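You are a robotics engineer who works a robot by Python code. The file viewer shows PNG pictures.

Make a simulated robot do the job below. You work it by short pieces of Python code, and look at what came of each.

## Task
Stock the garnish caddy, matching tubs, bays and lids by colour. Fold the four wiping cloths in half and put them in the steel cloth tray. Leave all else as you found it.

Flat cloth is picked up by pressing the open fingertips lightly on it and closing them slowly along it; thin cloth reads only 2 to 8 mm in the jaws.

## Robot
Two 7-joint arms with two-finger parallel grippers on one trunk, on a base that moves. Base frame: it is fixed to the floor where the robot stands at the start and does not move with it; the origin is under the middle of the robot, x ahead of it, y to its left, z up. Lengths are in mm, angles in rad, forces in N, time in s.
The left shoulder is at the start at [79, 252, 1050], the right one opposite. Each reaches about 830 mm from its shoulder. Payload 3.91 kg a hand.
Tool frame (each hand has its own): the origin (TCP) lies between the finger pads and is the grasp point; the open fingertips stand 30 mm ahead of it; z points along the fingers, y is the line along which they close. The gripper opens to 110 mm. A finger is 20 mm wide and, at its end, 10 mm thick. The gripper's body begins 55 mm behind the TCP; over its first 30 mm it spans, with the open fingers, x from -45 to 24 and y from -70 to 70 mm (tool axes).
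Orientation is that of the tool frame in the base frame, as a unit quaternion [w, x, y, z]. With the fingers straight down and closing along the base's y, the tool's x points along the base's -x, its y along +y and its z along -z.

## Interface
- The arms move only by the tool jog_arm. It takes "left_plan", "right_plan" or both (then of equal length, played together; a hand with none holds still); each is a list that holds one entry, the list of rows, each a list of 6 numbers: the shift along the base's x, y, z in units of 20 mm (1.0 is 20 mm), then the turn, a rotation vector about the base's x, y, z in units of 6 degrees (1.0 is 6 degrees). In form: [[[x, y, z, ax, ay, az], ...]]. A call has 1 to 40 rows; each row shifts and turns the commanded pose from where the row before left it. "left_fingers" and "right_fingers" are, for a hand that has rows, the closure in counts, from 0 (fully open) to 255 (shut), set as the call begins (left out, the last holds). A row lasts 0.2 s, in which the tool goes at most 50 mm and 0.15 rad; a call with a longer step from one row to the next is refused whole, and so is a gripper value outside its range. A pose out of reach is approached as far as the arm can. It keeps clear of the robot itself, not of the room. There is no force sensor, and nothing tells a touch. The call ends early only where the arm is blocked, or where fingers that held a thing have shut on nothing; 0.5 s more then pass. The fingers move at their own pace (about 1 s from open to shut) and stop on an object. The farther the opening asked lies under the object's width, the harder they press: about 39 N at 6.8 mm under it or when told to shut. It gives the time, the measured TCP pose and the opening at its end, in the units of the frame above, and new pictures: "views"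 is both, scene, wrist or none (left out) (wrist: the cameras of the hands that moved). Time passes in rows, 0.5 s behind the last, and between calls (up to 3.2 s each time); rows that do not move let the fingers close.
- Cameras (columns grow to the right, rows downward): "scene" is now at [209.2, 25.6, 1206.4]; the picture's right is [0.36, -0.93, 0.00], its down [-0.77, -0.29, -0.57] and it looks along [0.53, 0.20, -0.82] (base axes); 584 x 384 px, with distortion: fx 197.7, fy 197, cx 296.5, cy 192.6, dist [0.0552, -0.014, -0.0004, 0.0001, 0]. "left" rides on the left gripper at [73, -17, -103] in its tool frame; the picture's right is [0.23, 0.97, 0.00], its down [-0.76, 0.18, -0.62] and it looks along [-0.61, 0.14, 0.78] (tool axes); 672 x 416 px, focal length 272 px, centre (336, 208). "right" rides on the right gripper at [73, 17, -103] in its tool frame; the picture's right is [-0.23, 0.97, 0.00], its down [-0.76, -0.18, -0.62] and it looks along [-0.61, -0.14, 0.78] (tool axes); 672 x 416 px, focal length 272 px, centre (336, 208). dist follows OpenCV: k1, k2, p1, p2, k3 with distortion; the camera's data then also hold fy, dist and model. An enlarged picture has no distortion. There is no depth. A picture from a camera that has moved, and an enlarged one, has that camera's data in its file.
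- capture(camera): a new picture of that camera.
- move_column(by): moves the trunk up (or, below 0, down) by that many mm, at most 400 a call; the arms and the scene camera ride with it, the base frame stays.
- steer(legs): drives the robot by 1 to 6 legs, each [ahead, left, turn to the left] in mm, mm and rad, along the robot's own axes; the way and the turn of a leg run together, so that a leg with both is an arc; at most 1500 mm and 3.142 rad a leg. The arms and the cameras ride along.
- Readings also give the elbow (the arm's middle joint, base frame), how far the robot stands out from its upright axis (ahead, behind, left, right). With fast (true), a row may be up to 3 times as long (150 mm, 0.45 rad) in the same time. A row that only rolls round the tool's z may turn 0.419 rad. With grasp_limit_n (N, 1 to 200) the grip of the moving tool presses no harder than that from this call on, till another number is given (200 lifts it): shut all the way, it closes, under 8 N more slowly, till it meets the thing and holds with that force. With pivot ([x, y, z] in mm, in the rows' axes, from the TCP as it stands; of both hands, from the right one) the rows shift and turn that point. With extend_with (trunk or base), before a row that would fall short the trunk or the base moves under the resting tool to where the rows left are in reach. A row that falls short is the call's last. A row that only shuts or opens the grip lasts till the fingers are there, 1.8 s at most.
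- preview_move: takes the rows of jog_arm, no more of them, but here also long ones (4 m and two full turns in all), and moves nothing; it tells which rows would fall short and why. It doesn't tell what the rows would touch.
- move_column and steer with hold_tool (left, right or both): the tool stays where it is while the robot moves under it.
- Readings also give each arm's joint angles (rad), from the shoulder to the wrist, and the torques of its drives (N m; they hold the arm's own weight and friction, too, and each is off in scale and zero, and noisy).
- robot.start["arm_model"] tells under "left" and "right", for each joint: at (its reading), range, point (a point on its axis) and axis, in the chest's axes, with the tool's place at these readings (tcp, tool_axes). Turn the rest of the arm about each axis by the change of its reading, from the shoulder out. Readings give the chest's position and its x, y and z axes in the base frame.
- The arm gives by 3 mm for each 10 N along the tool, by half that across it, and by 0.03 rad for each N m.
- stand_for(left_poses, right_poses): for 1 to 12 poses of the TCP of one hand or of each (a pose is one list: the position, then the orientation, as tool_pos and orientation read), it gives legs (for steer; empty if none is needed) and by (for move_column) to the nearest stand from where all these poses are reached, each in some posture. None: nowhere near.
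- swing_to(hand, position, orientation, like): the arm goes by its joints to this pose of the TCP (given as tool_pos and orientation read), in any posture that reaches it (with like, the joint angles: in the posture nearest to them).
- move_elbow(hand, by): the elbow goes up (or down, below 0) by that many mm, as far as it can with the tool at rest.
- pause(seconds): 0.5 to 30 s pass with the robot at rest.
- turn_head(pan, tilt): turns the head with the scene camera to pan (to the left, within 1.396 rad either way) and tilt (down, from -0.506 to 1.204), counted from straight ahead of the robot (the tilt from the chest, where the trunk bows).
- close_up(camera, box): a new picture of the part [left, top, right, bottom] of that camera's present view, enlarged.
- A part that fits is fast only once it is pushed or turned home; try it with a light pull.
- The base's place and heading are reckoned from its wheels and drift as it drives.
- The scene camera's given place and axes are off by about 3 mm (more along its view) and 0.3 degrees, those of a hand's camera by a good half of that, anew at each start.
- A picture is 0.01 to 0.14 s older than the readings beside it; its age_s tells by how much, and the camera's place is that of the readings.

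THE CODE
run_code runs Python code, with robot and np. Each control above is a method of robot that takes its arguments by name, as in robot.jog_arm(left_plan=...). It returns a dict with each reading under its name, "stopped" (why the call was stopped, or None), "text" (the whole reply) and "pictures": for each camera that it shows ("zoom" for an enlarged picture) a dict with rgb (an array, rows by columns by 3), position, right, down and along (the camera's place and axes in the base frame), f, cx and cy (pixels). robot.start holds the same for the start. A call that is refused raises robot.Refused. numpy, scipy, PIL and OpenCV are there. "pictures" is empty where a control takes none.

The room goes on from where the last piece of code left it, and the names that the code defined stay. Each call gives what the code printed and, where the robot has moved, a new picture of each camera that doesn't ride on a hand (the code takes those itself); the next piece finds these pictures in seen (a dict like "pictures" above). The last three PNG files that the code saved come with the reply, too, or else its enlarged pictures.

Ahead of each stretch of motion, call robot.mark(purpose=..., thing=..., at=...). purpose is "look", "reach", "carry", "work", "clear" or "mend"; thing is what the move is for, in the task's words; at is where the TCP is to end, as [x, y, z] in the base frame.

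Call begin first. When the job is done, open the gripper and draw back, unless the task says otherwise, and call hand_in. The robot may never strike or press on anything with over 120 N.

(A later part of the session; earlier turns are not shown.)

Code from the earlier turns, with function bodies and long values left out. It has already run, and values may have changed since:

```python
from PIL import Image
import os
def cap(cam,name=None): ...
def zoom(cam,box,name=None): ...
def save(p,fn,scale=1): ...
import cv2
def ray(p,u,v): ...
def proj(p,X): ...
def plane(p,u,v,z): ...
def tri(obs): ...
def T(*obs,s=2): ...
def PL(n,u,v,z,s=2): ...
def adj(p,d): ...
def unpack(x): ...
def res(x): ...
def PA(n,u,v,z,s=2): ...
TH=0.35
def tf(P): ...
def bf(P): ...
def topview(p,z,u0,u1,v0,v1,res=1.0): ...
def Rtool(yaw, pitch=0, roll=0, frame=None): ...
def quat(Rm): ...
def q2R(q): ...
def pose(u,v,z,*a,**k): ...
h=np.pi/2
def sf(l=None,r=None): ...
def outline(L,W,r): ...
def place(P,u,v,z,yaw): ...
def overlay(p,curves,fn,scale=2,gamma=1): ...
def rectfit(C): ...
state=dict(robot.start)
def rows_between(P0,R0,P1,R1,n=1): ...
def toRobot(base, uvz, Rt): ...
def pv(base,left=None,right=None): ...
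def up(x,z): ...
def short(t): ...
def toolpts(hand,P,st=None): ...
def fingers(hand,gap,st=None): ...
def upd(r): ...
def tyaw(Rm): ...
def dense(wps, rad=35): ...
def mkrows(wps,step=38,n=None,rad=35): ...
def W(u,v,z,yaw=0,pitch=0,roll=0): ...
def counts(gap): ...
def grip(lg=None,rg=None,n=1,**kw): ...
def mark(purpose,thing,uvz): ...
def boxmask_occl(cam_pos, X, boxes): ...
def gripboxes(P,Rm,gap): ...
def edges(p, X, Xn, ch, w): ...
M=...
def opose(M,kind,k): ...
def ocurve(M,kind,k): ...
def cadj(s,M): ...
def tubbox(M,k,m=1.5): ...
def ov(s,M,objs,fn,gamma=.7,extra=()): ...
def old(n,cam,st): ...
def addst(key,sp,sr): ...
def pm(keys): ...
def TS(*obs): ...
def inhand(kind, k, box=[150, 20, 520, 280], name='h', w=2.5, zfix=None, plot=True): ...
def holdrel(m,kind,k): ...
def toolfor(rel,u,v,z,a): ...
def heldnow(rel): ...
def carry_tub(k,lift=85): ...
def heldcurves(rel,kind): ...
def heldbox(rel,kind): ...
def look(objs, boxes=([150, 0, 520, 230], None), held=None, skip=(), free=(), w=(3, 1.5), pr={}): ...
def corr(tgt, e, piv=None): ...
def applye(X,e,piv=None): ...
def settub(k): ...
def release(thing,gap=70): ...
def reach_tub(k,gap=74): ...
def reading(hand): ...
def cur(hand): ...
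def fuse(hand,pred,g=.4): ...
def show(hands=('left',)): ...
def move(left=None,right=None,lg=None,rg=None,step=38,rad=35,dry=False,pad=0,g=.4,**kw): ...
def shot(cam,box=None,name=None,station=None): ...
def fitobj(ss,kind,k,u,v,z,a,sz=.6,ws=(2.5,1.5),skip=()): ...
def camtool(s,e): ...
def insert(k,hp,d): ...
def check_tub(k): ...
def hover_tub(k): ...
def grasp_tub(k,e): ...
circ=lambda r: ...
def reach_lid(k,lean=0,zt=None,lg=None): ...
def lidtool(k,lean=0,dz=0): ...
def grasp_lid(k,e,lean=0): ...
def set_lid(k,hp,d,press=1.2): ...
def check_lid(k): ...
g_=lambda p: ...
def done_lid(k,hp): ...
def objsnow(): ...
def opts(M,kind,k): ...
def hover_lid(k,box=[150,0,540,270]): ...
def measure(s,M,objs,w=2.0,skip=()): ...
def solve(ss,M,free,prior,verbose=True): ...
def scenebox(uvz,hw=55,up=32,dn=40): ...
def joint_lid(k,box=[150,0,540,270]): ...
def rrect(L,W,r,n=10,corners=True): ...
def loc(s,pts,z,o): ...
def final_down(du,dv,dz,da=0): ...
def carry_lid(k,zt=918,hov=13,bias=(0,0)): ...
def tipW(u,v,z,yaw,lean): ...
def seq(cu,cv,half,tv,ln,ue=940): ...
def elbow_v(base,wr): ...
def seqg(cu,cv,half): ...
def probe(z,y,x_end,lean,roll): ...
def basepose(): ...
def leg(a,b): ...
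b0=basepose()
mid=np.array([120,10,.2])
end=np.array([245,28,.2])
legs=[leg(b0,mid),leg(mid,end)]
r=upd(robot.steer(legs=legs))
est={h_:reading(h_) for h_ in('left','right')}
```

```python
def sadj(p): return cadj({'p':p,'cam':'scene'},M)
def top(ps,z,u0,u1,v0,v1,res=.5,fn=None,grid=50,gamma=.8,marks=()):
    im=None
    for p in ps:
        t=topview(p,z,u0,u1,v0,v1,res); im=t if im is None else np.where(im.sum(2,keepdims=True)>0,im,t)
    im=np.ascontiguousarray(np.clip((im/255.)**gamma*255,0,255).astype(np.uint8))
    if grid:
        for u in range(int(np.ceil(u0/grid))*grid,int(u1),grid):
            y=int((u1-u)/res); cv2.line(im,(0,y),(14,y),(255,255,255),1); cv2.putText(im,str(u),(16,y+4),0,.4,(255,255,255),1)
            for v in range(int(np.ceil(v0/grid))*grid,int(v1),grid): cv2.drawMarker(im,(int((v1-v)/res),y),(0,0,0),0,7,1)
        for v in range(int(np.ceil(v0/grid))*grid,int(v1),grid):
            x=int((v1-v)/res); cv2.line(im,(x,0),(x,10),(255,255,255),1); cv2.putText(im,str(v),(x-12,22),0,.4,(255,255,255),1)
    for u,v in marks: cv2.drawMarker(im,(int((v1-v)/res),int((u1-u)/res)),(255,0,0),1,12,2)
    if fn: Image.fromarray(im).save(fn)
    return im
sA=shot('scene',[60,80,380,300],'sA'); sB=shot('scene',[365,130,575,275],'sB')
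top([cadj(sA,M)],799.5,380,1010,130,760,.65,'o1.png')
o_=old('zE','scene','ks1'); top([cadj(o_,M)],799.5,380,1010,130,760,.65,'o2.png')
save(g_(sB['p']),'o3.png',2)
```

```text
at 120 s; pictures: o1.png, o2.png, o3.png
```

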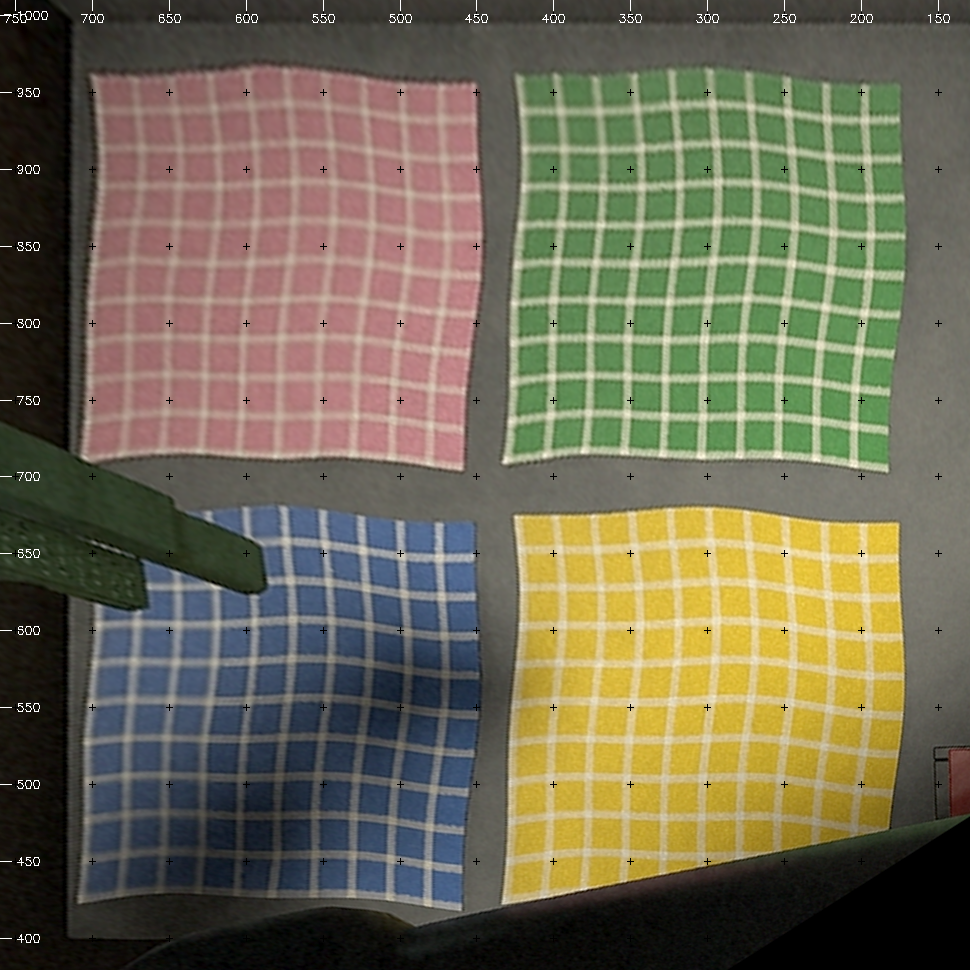

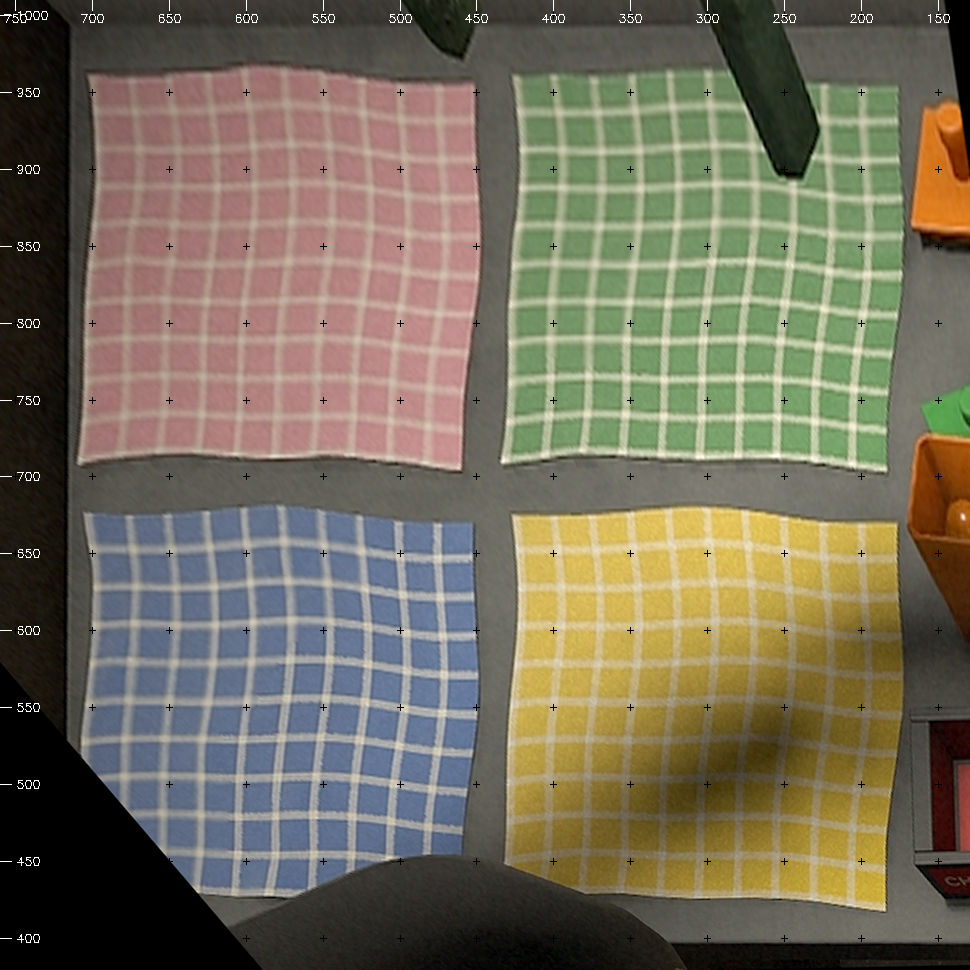

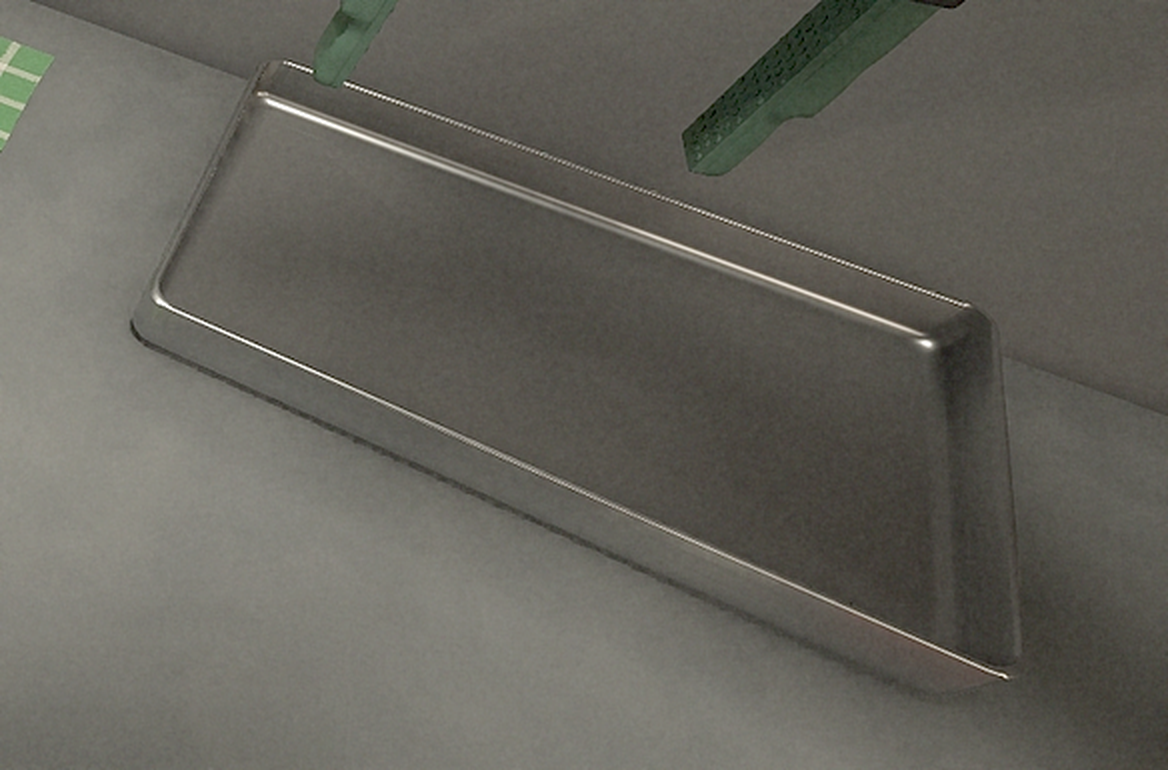

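```python
oF=old('zF','scene','ks1')
for z in(824,828,832):
    f=lambda s,pts:[tf(plane(cadj(s,M),u/2,v/2,z))[:2].round() for u,v in pts]
    print(z,'near',f(sB,[(200,320),(1000,674)]),f(oF,[(420,458),(930,464)]),'far',f(sB,[(290,63),(965,304)]),f(oF,[(300,240),(870,246)]))
    print('   left',f(sB,[(200,180)]),f(oF,[(255,350)]),'right',f(sB,[(1010,500)]),f(oF,[(918,350)]))
mark('reach','yellow wiping cloth',[551,399,828])
Lw=[W(551,399,880,-h)]; Rw=[W(680,110,955,h*.6),W(570,195,915,h),W(546,199,880,h)]
move(left=Lw,right=Rw,dry=True)
```

```text
824 near [array([795.,  52.]), array([ 793., -237.])] [array([796.,  -5.]), array([ 796., -232.])] far [array([987.,  63.]), array([ 986., -234.])] [array([989.,  66.]), array([ 988., -230.])]
   left [array([878.,  78.])] [array([883.,  78.])] right [array([ 879., -245.])] [array([ 889., -240.])]
828 near [array([791.,  53.]), array([ 790., -234.])] [array([790.,  -6.]), array([ 789., -230.])] far [array([981.,  63.]), array([ 980., -231.])] [array([980.,  65.]), array([ 980., -228.])]
   left [array([873.,  78.])] [array([876.,  77.])] right [array([ 875., -241.])] [array([ 882., -238.])]
832 near [array([787.,  53.]), array([ 786., -230.])] [array([784.,  -6.]), array([ 783., -228.])] far [array([976.,  63.]), array([ 975., -227.])] [array([972.,  64.]), array([ 972., -226.])]
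   left [array([869.,  78.])] [array([869.,  76.])] right [array([ 870., -238.])] [array([ 875., -236.])]
PREVIEW 15 every row is in reach
at 120 s; pictures: scene
```

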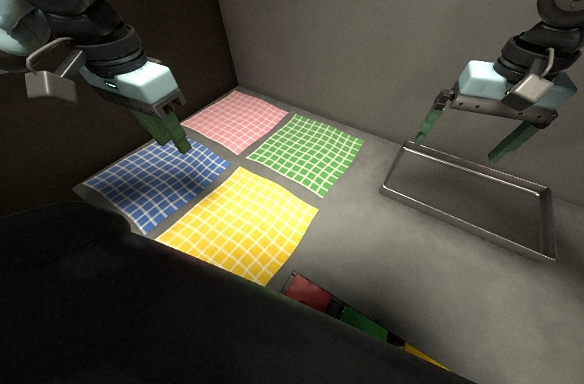

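```python
r=move(left=Lw,right=Rw,lg=56,rg=56)
wl=shot('left',None,'wl'); wr=shot('right',None,'wr')
def both(fn='o1.png',crop=300,gamma=.7,curves=()):
    ims=[]
    for c in('left','right'):
        s=shot(c,[100,0,572,292]); 
        if curves: overlay(cadj(s,M),curves,'_t.png',scale=1,gamma=gamma); ims.append(np.array(Image.open('_t.png'))); os.remove('_t.png')
        else: ims.append(np.clip((s['p']['rgb']/255.)**gamma*255,0,255).astype(np.uint8))
    save(np.concatenate(ims,1),fn)
top([cadj(wl,M)],799.5,400,700,150,480,.5,'o1.png',marks=[(551,399)]); top([cadj(wr,M)],799.5,400,700,120,450,.5,'o2.png',marks=[(546,199)])
save(np.concatenate([np.array(Image.open('o1.png')),np.array(Image.open('o2.png'))],1),'o1.png'); os.remove('o2.png'); both('o3.png')
```

```text
left t=123.8 uvz [552.1 399.6 880.4] rotvec [0.007, 0.003, -1.57] gap 56.5 elbow [ 337.  619. 1062.] tq [10.88, 0.97, 6.85, -1.46, -0.02, 0.2]
right t=123.8 uvz [546.1 198.7 879.5] rotvec [-0.003, -0.002, 1.572] gap 55.8 elbow [ 681.  -79. 1074.] tq [14.18, 0.41, 8.0, -0.58, 0.0, 0.17]
at 124 s; pictures: scene, o1.png, o3.png
```

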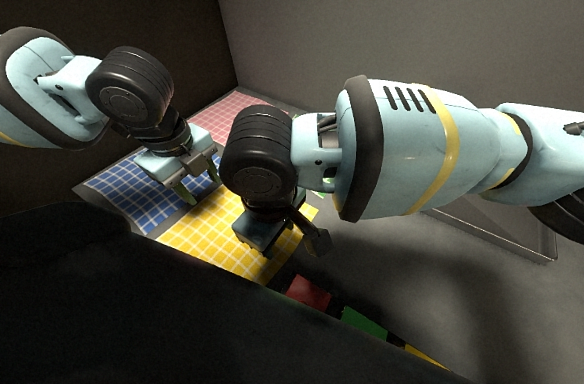

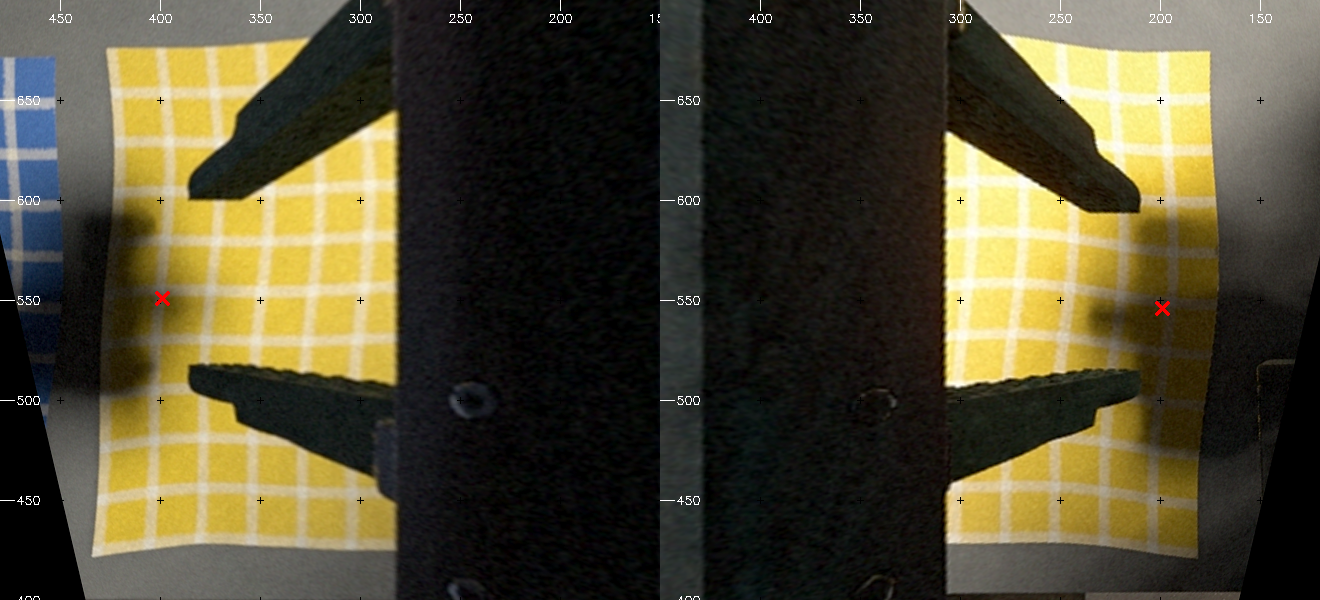

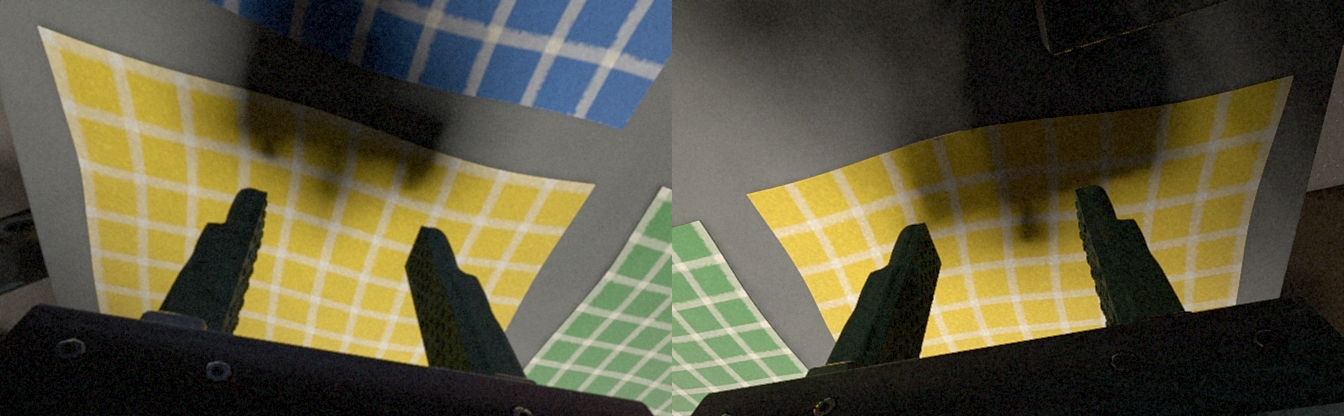

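```python
def heldup(): print({h_:tf(reading(h_)[0]-cur(h_)[0]).round(1) for h_ in('left','right')})
move(left=[W(550.5,399,836,-h),W(550.5,399,827,-h)],right=[W(548.5,199,836,h),W(548.5,199,827,h)],step=12,rad=2,g=0); heldup(); both('o3.png')
```

```text
left t=125.5 uvz [551.  399.3 829.6] rotvec [-0.003, -0.002, -1.568] gap 56.5 elbow [ 337.  620. 1049.] tq [9.05, 0.65, 5.4, 0.04, 0.23, 0.2]
right t=125.5 uvz [547.7 199.2 832.7] rotvec [-0.003, -0.004, 1.572] gap 55.8 elbow [ 682.  -77. 1047.] tq [11.92, -0.94, 4.03, -0.5, -0.4, 0.42]
{'left': array([0.5, 0.3, 2.6]), 'right': array([-0.8,  0.2,  5.7])}
at 125 s; pictures: scene, o3.png
```

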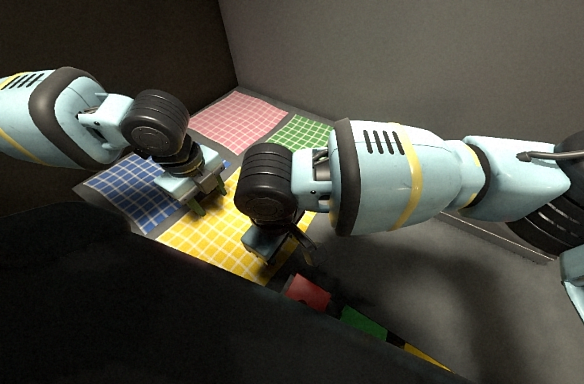

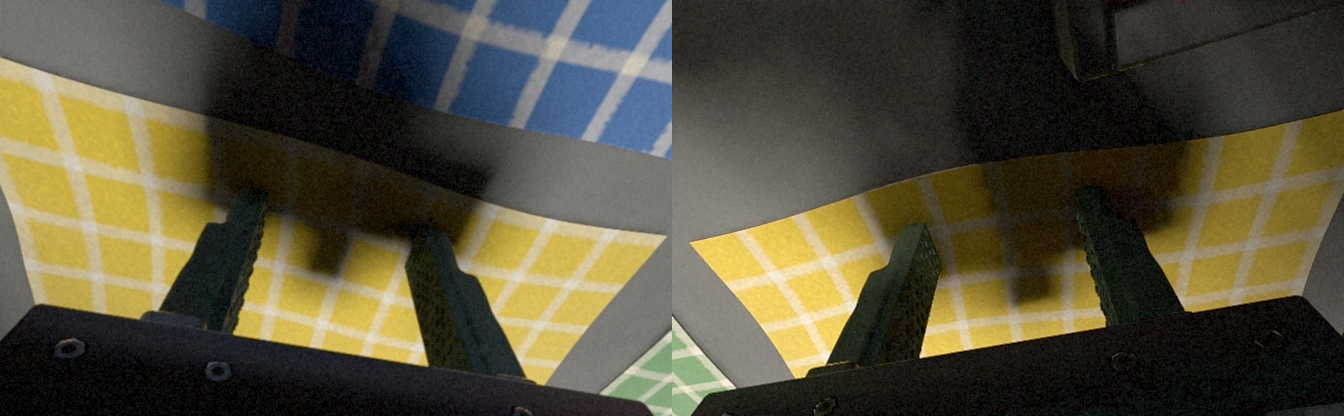

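```python
def shiftboth(dl,dr,n0=0,**kw):
    a={}
    for hd,d_ in(('left',dl),('right',dr)):
        if d_ is None: continue
        P,Rm=cur(hd); D_=bf(d_); a[hd+'_plan']=[[[*map(float,D_/20),0,0,0]]+[[0.]*6]*n0]; est[hd]=(P+D_,Rm)
    r=upd(robot.jog_arm(**a,**kw)); show([h_ for h_,d_ in(('left',dl),('right',dr)) if d_ is not None]); heldup(); return r
mark('work','yellow wiping cloth',[550,399,829])
r=shiftboth([0,0,.6],[0,0,3.6],n0=8,left_fingers=255,right_fingers=255,grasp_limit_n=7); print(r['text'][-300:]); both('o3.png')
```

```text
left t=129.2 uvz [551.2 398.9 829.6] rotvec [0.002, -0.0, -1.573] gap 32.8 elbow [ 338.  620. 1049.] tq [8.77, 1.68, 5.59, -0.69, -0.38, 0.12]
right t=129.2 uvz [549.2 199.4 833. ] rotvec [-0.002, 0.0, 1.569] gap 11.5 elbow [ 683.  -78. 1046.] tq [13.56, -0.72, 6.06, 0.82, 0.12, 0.31]
{'left': array([ 0.7, -0.1,  2. ]), 'right': array([0.7, 0.4, 2.4])}
 -3.491]
trunk travel left (down, up): [-312.0, 202.0]
robot x, y, heading: [222.6, 114.3, 0.544]
stands out: [470.0, 310.0, 630.0, 310.0]
chest position: [275.0, 143.6, 1061.0]
chest axes: [[0.7178, 0.435, -0.5436], [-0.5181, 0.8553, 0.0003], [0.4651, 0.2814, 0.8393]]
head pan, tilt: [0.365, 0.963]
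at 129 s; pictures: scene, o3.png
```

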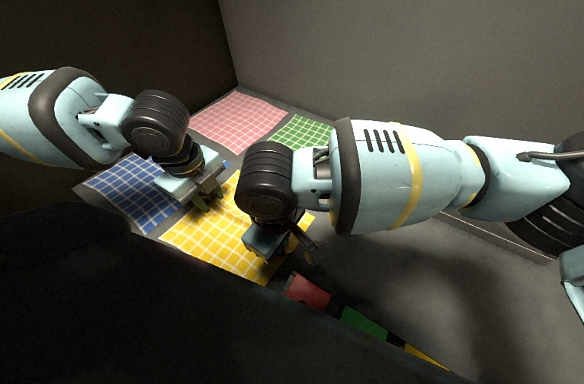

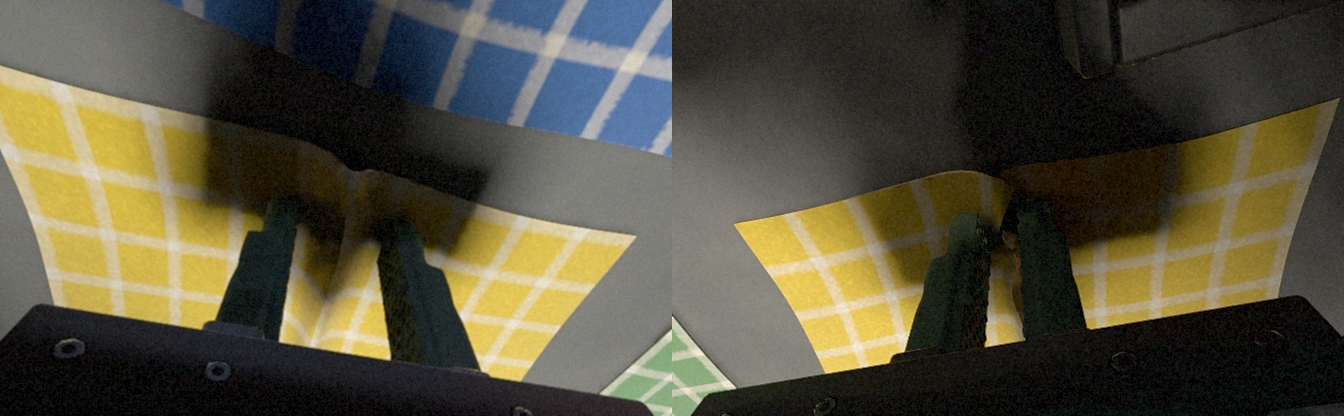

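```python
r=shiftboth([0,0,.3],[0,0,.4],n0=2,left_fingers=255,right_fingers=255,grasp_limit_n=25); both('o3.png')
```

```text
left t=130.3 uvz [550.6 398.9 829.7] rotvec [0.002, -0.003, -1.575] gap 2.9 elbow [ 337.  620. 1048.] tq [8.95, 0.64, 6.31, -0.39, -0.21, 0.03]
right t=130.3 uvz [548.7 199.6 833. ] rotvec [-0.001, -0.004, 1.572] gap 2.5 elbow [ 683.  -78. 1046.] tq [13.08, -0.53, 6.1, 0.36, 0.0, 0.18]
{'left': array([ 0.1, -0.1,  1.8]), 'right': array([0.2, 0.6, 2. ])}
at 130 s; pictures: scene, o3.png
```

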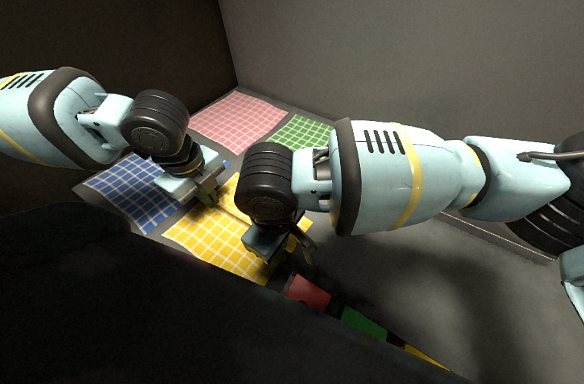

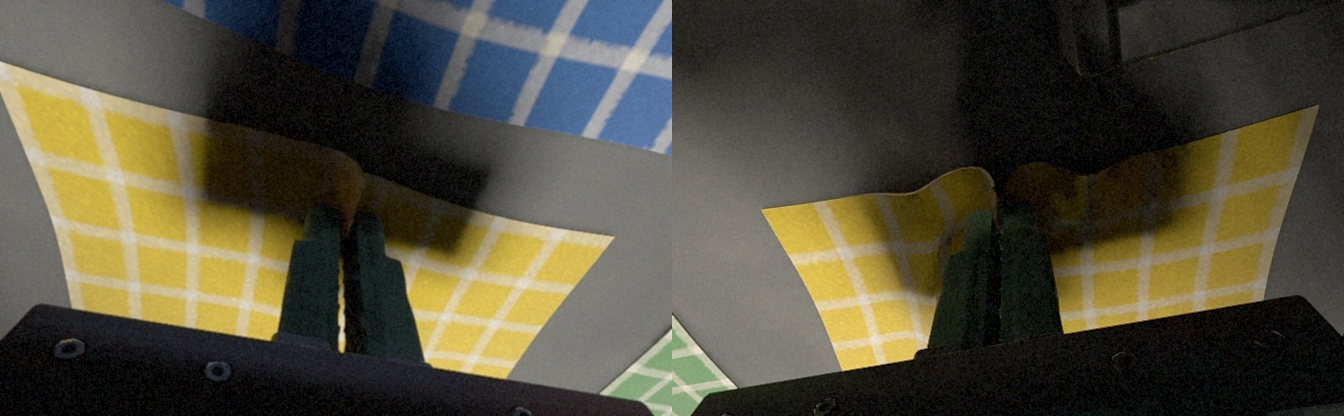

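```python
def tops(fn='o1.png',z=800.5,du=150,marks=True):
    ims=[]
    for c,sg in(('left',1),('right',-1)):
        s=shot(c); P=tf(reading(c)[0]); v0,v1=(P[1]-130,P[1]+70) if sg>0 else (P[1]-70,P[1]+130)
        u0=round(P[0])-du; ims.append(top([cadj(s,M)],z,u0,u0+2*du,round(v0),round(v0)+200,.4,grid=25,marks=[P[:2]],gamma=.6))
    save(np.concatenate(ims,1),fn)
tops()
a=shot('left',[250,60,400,200]); b=shot('right',[260,60,410,200]); save(np.concatenate([np.clip((s['p']['rgb']/255.)**.45*255,0,255).astype(np.uint8) for s in(a,b)],1),'o2.png')
```

```text
at 130 s; pictures: o1.png, o2.png
```

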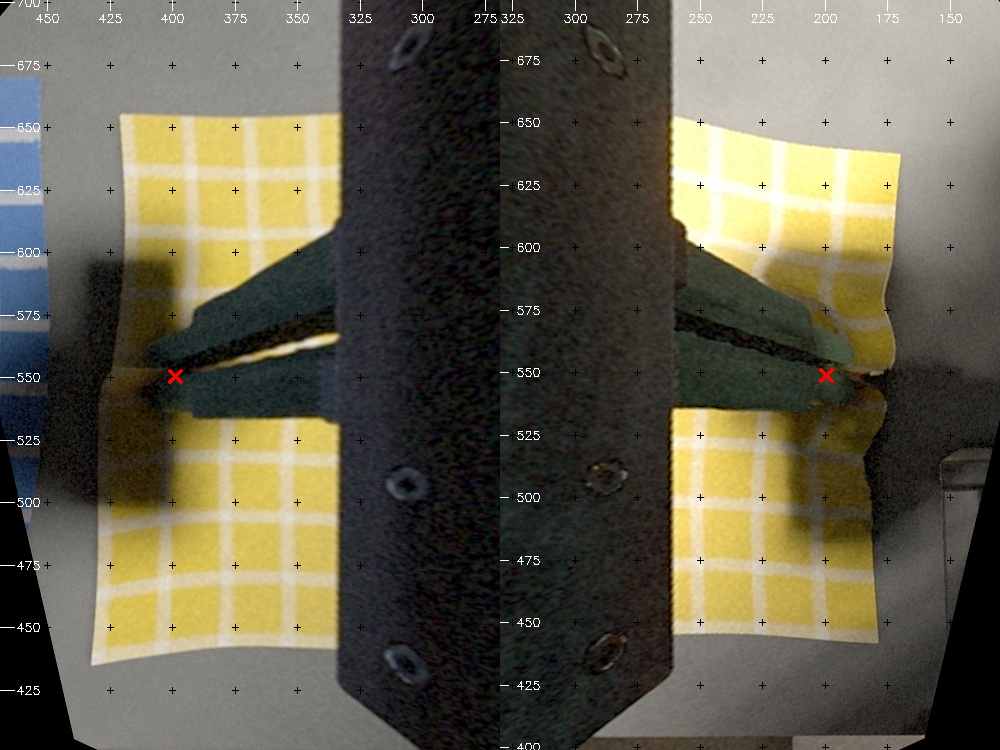

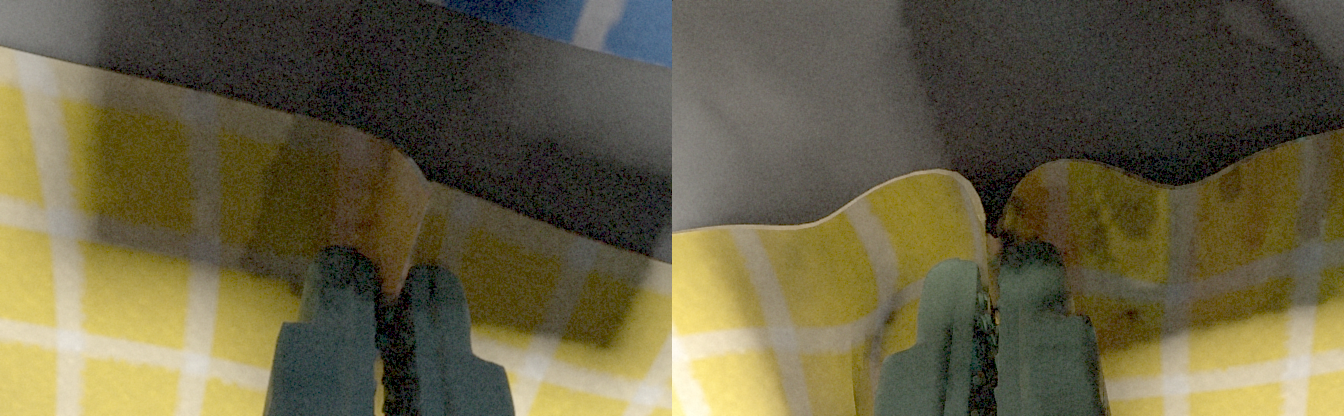

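```python
def pair(u,v,z,lean=0,half=100,tip=True,du=(0,0),dz=(0,0)):
    o={}
    for i,(hd,sg) in enumerate((('left',1),('right',-1))):
        Rt=Rtool(-sg*h,lean); P=bf([u+du[i],v+sg*half,z+dz[i]]); o[hd]=(P-30*Rt[:,2] if tip else P,Rt)
    return o
def move2(ps,**kw): return move(left=[p['left'] for p in ps],right=[p['right'] for p in ps],**kw)
DZ=(0,3)
mark('work','yellow wiping cloth',[640,399,960])
r=move2([pair(553,299,865,dz=DZ),pair(640,295,932,dz=DZ)],step=22,rad=30); both('o3.png')
```

```text
left t=132.8 uvz [640.9 394.9 961.9] rotvec [0.004, -0.001, -1.573] gap 2.5 elbow [ 409.  593. 1100.] tq [13.79, -1.02, 7.72, -2.74, -0.17, 0.2]
right t=132.8 uvz [641.1 195.1 965.4] rotvec [0.0, 0.0, 1.569] gap 2.5 elbow [ 687. -107. 1114.] tq [16.13, 1.14, 8.04, -0.96, -0.07, 0.04]
at 134 s; pictures: scene, o3.png
```

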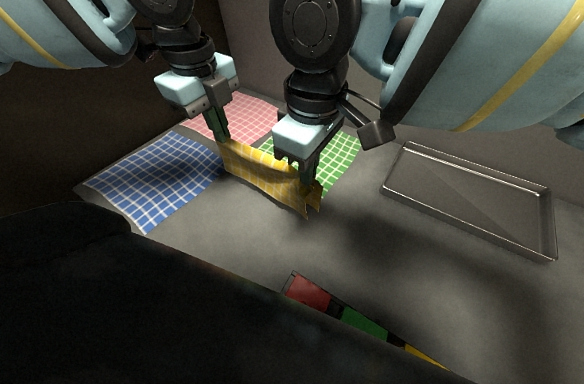

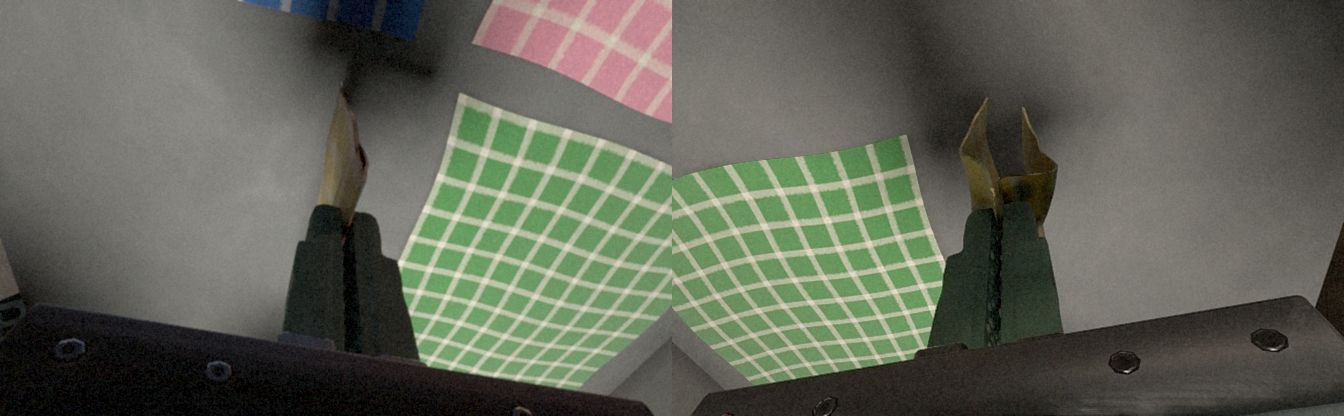

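```python
s=shot('scene',[205,120,340,230],'hang'); save(g_(s['p']),'o1.png',2)
a=shot('left',[270,40,410,190]); b=shot('right',[260,40,400,190]); save(np.concatenate([np.clip((x['p']['rgb']/255.)**.5*255,0,255).astype(np.uint8) for x in(a,b)],1),'o2.png')
```

```text
at 135 s; pictures: o1.png, o2.png
```

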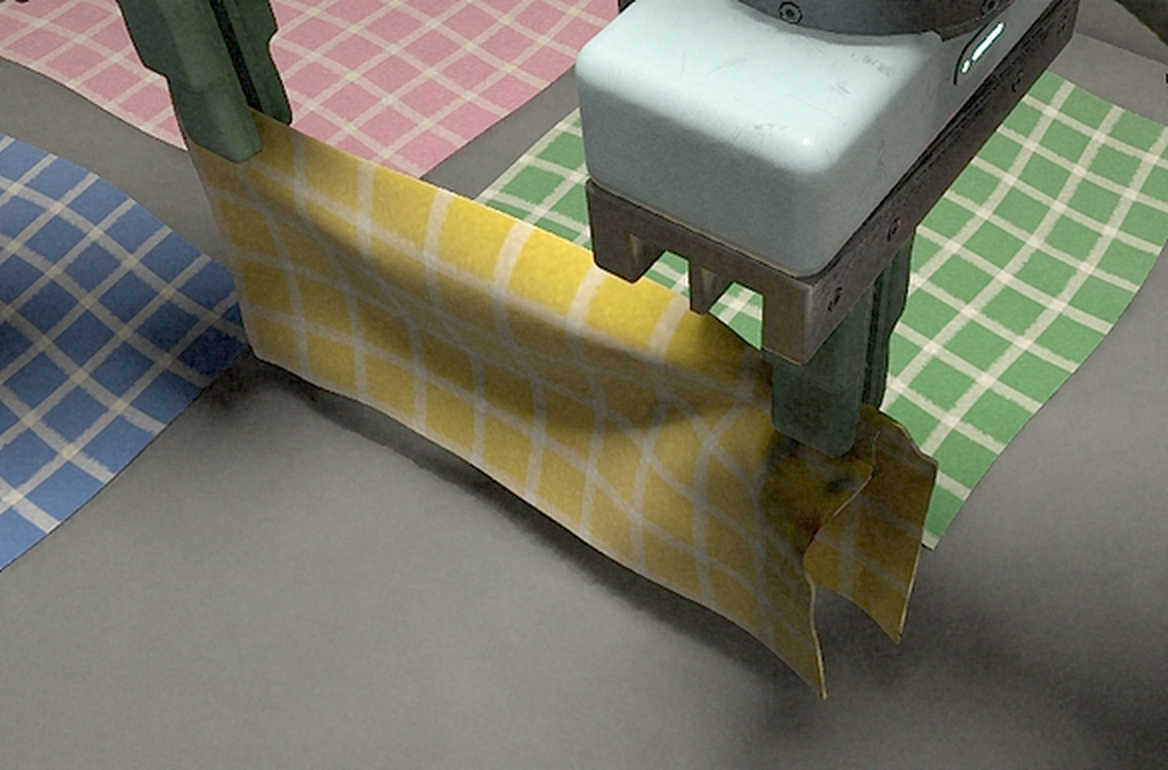

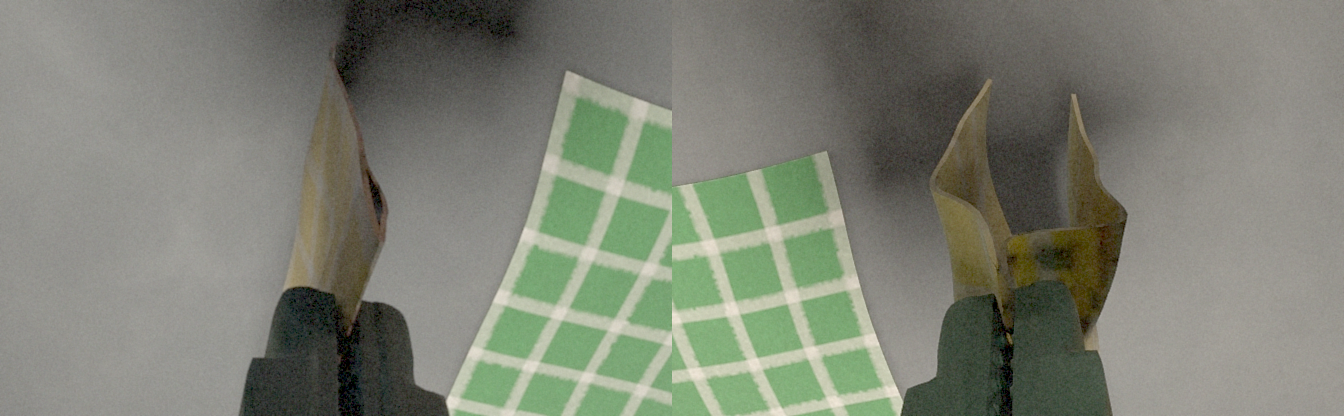

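```python
def TS2(*obs):
    X,e=tri([(cadj(s,M),u/k,v/k) for s,u,v,k in obs]); return tf(X).round(1),e
print(TS2((s,257,358,2),(a,333,52,1)),TS2((s,826,697,2),(b,401,96,1)),TS2((s,900,643,2),(b,317,80,1)))
print(TS2((s,936,462,2),(b,259,182,1)),TS2((s,806,555,2),(b,455,217,1)))
for ue,ln in((950,.6),(955,.7)):
    path=[pair(760,150,950,.25,dz=DZ),pair(880,-50,950,ln-.1,dz=DZ),pair(ue,-80,935,ln,dz=DZ),pair(ue,-80,912,ln,dz=DZ),pair(838,-80,818,.65,dz=DZ)]
    move2(path,dry=True)
```

```text
(array([633.3, 426.8, 819.7]), [0.8, 0.8]) (array([621.6, 178.6, 826.4]), [0.7, 0.7]) (array([643.4, 166.3, 838.9]), [0.6, 0.6])
(array([652.4, 167.6, 917.5]), [1.8, 1.8]) (array([615.7, 185.6, 908.1]), [0.4, 0.4])
PREVIEW 19 left hand would fall short: row 14 (row 14: the arm would meet the robot's body; short by 30.0 mm and 0.035 rad; another posture of the arm reaches the last pose; with extend_with the robot looks for a place from which the rows are in reach)
PREVIEW 19 every row is in reach
at 135 s; pictures: scene
```

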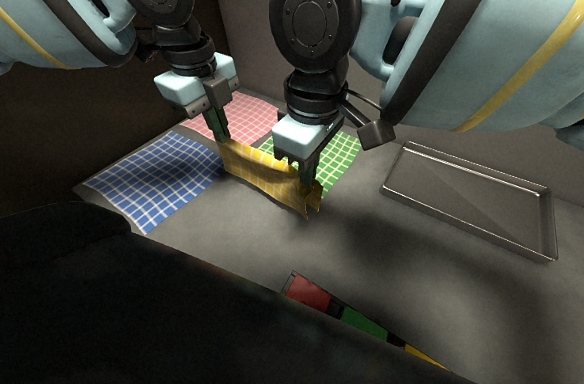

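```python
mark('carry','yellow wiping cloth',[820,18,840])
r=move2([pair(740,160,953,.2,dz=DZ),pair(870,-60,955,.55,dz=DZ),pair(935,-80,935,.7,dz=DZ)],step=30,rad=60)
both('o3.png'); s=shot('scene',[360,110,584,290],'hang2'); save(g_(s['p']),'o1.png',2)
```

```text
left t=138.9 uvz [916.   20.2 958.5] rotvec [0.548, -0.547, -1.5] gap 2.5 elbow [ 604.  263. 1106.] tq [21.13, 4.21, 6.83, -2.54, -0.59, 0.36]
right t=138.9 uvz [ 915.2 -180.4  960.8] rotvec [-0.55, -0.552, 1.502] gap 2.5 elbow [ 616. -432. 1072.] tq [14.92, -0.95, 8.27, -0.63, -0.66, 0.21]
at 141 s; pictures: scene, o3.png, o1.png
```

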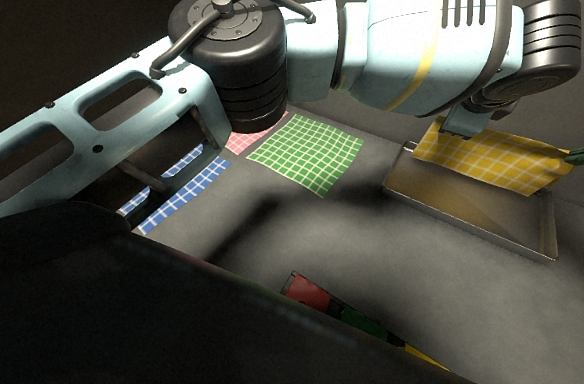

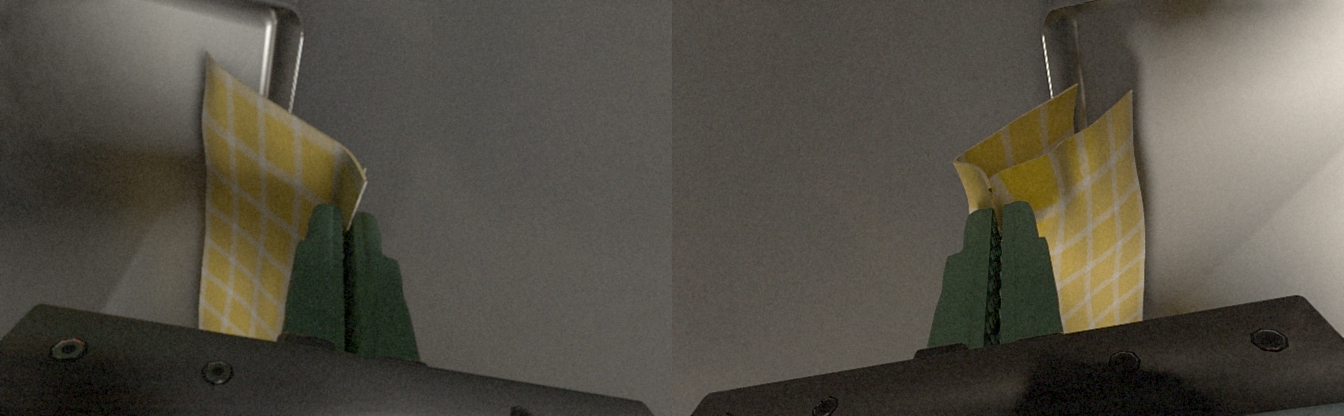

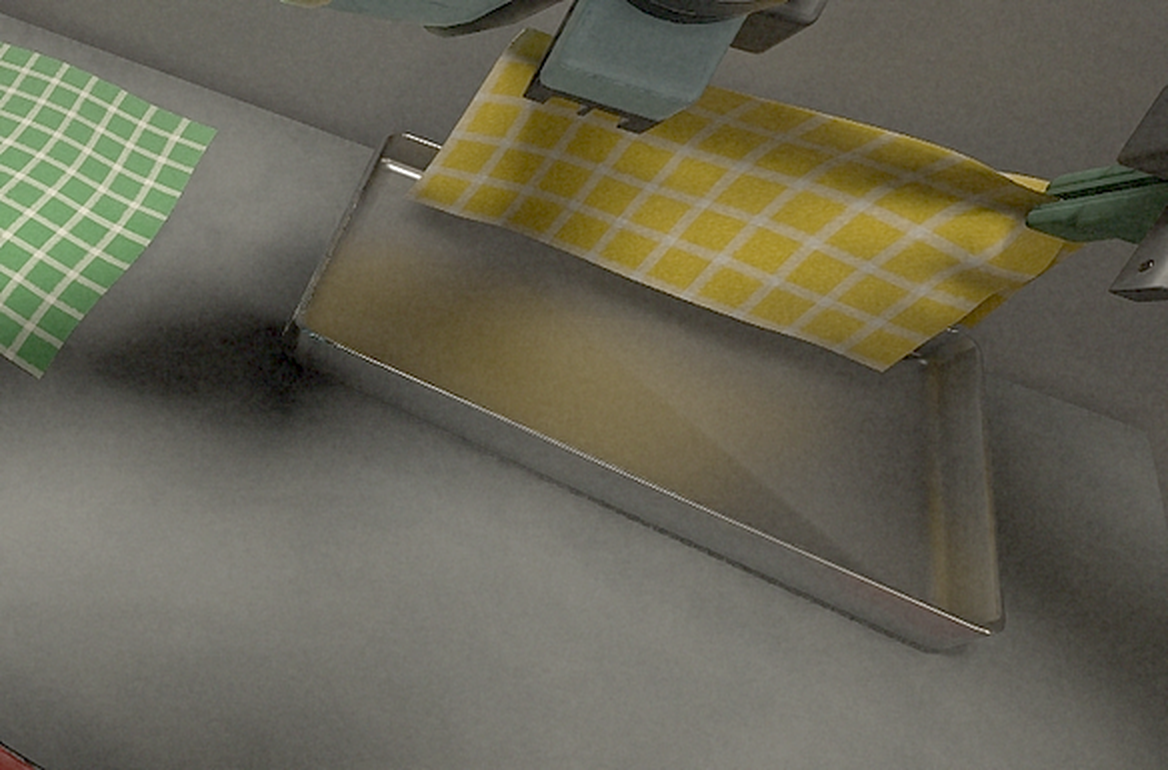

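```python
a=shot('left',[100,0,572,292]); b=shot('right',[100,0,572,292])
print(TS2((s,410,195,2),(a,206,51,1)),TS2((s,884,372,2),(b,1131-672,90,1)),TS2((s,973,326,2),(b,1077-672,84,1)))
```

```text
(array([934.9,  50.4, 820.5]), [3.6, 3.6]) (array([ 936.2, -200.2,  824.4]), [3.3, 3.3]) (array([ 947.1, -212.1,  858.5]), [1.3, 1.3])
at 145 s; pictures: 528_zoom.png, 529_zoom.png
```

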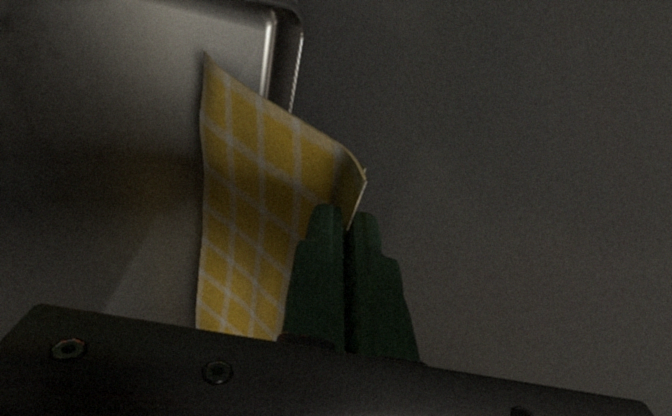

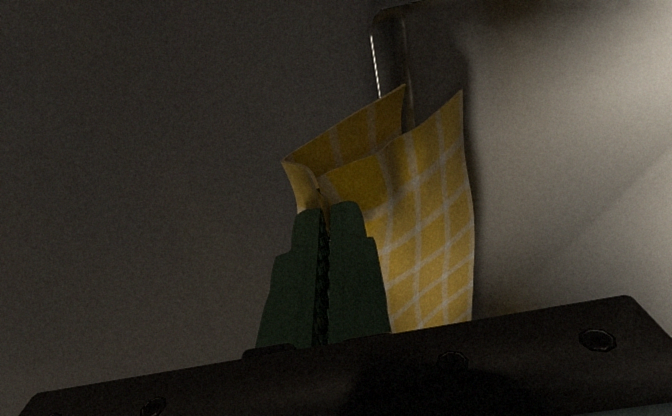

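```python
DZ=(0,1.5)
r=move2([pair(955,-81,913,.7,dz=DZ),pair(925,-81,901,.7,dz=DZ),pair(880,-81,862,.7,dz=DZ),pair(838,-81,819,.66,dz=DZ)],step=15,rad=12)
both('o3.png'); s=shot('scene',[360,110,584,290],'lay'); save(g_(s['p']),'o1.png',2)
```

```text
left t=151.9 uvz [819.5  19.  842.4] rotvec [0.514, -0.517, -1.513] gap 2.5 elbow [ 606.  312. 1002.] tq [19.35, 0.46, 8.12, -0.52, -0.6, 0.13]
right t=151.9 uvz [ 819.7 -180.9  844.2] rotvec [-0.514, -0.523, 1.511] gap 2.5 elbow [ 583. -463. 1034.] tq [12.15, 0.52, 7.37, 0.66, -0.61, -0.11]
at 152 s; pictures: scene, o3.png, o1.png
```

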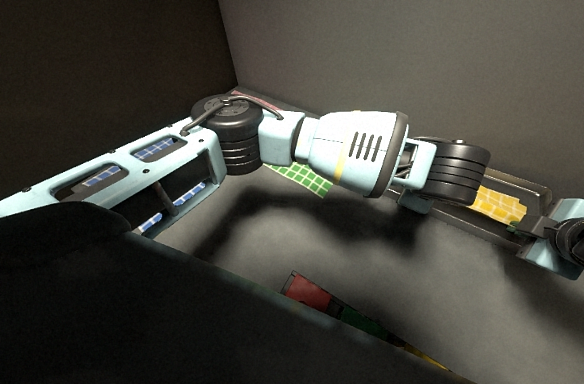

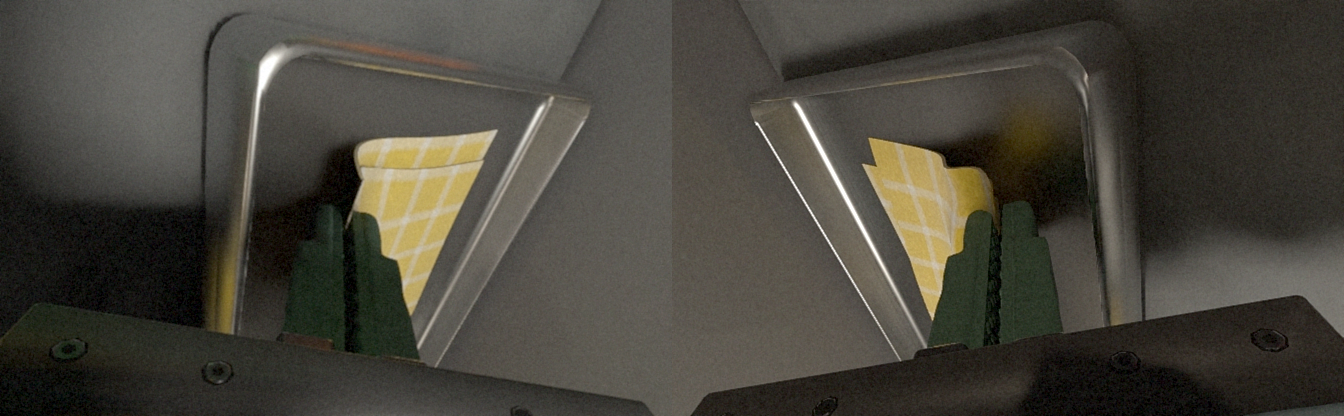

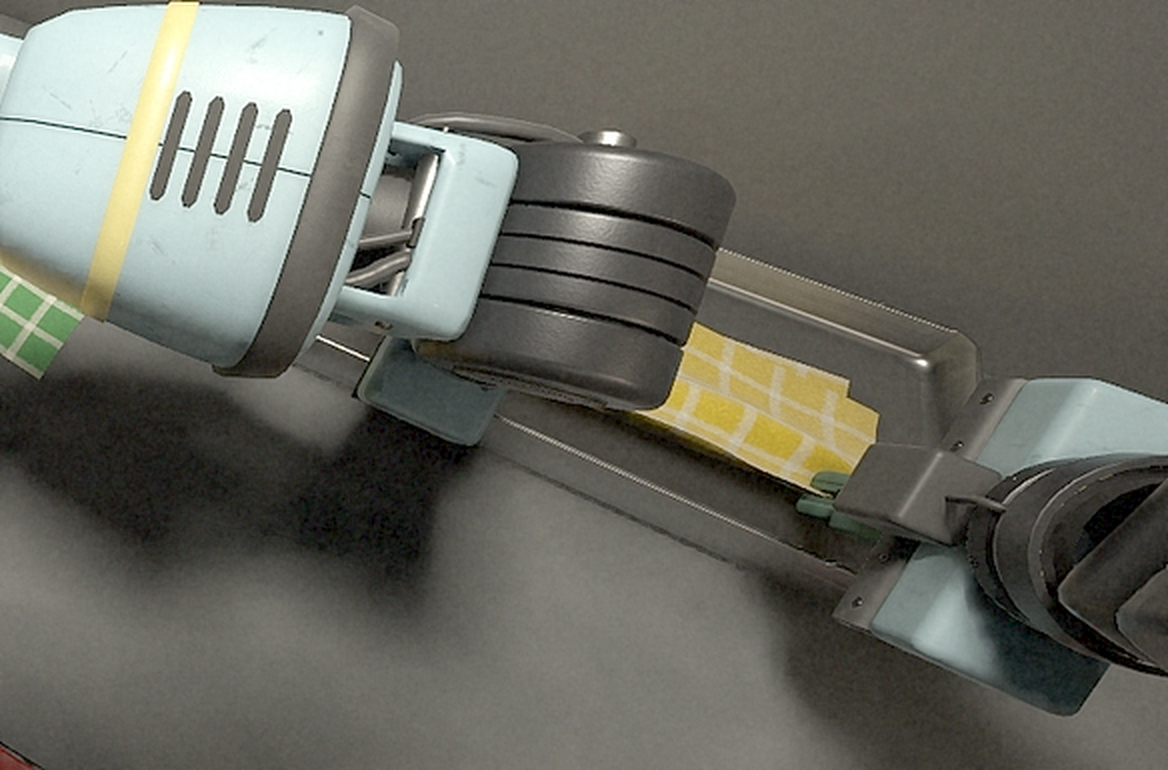

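```python
def traytop(fn='o1.png',z=803,cams=('left','right')):
    ims=[]
    for c in cams:
        s=shot(c) if c!='scene' else shot('scene',[370,130,570,275]); ims.append(top([cadj(s,M)],z,770,1000,-260,100,.55,grid=50,gamma=.7))
    save(np.concatenate(ims,1) if len(ims)<3 else np.concatenate(ims,0),fn)
traytop()
a=shot('left',[260,70,400,190]); b=shot('right',[220,70,360,190]); save(np.concatenate([g_(x['p']) for x in(a,b)],1),'o2.png')
```

```text
at 152 s; pictures: o1.png, o2.png
```

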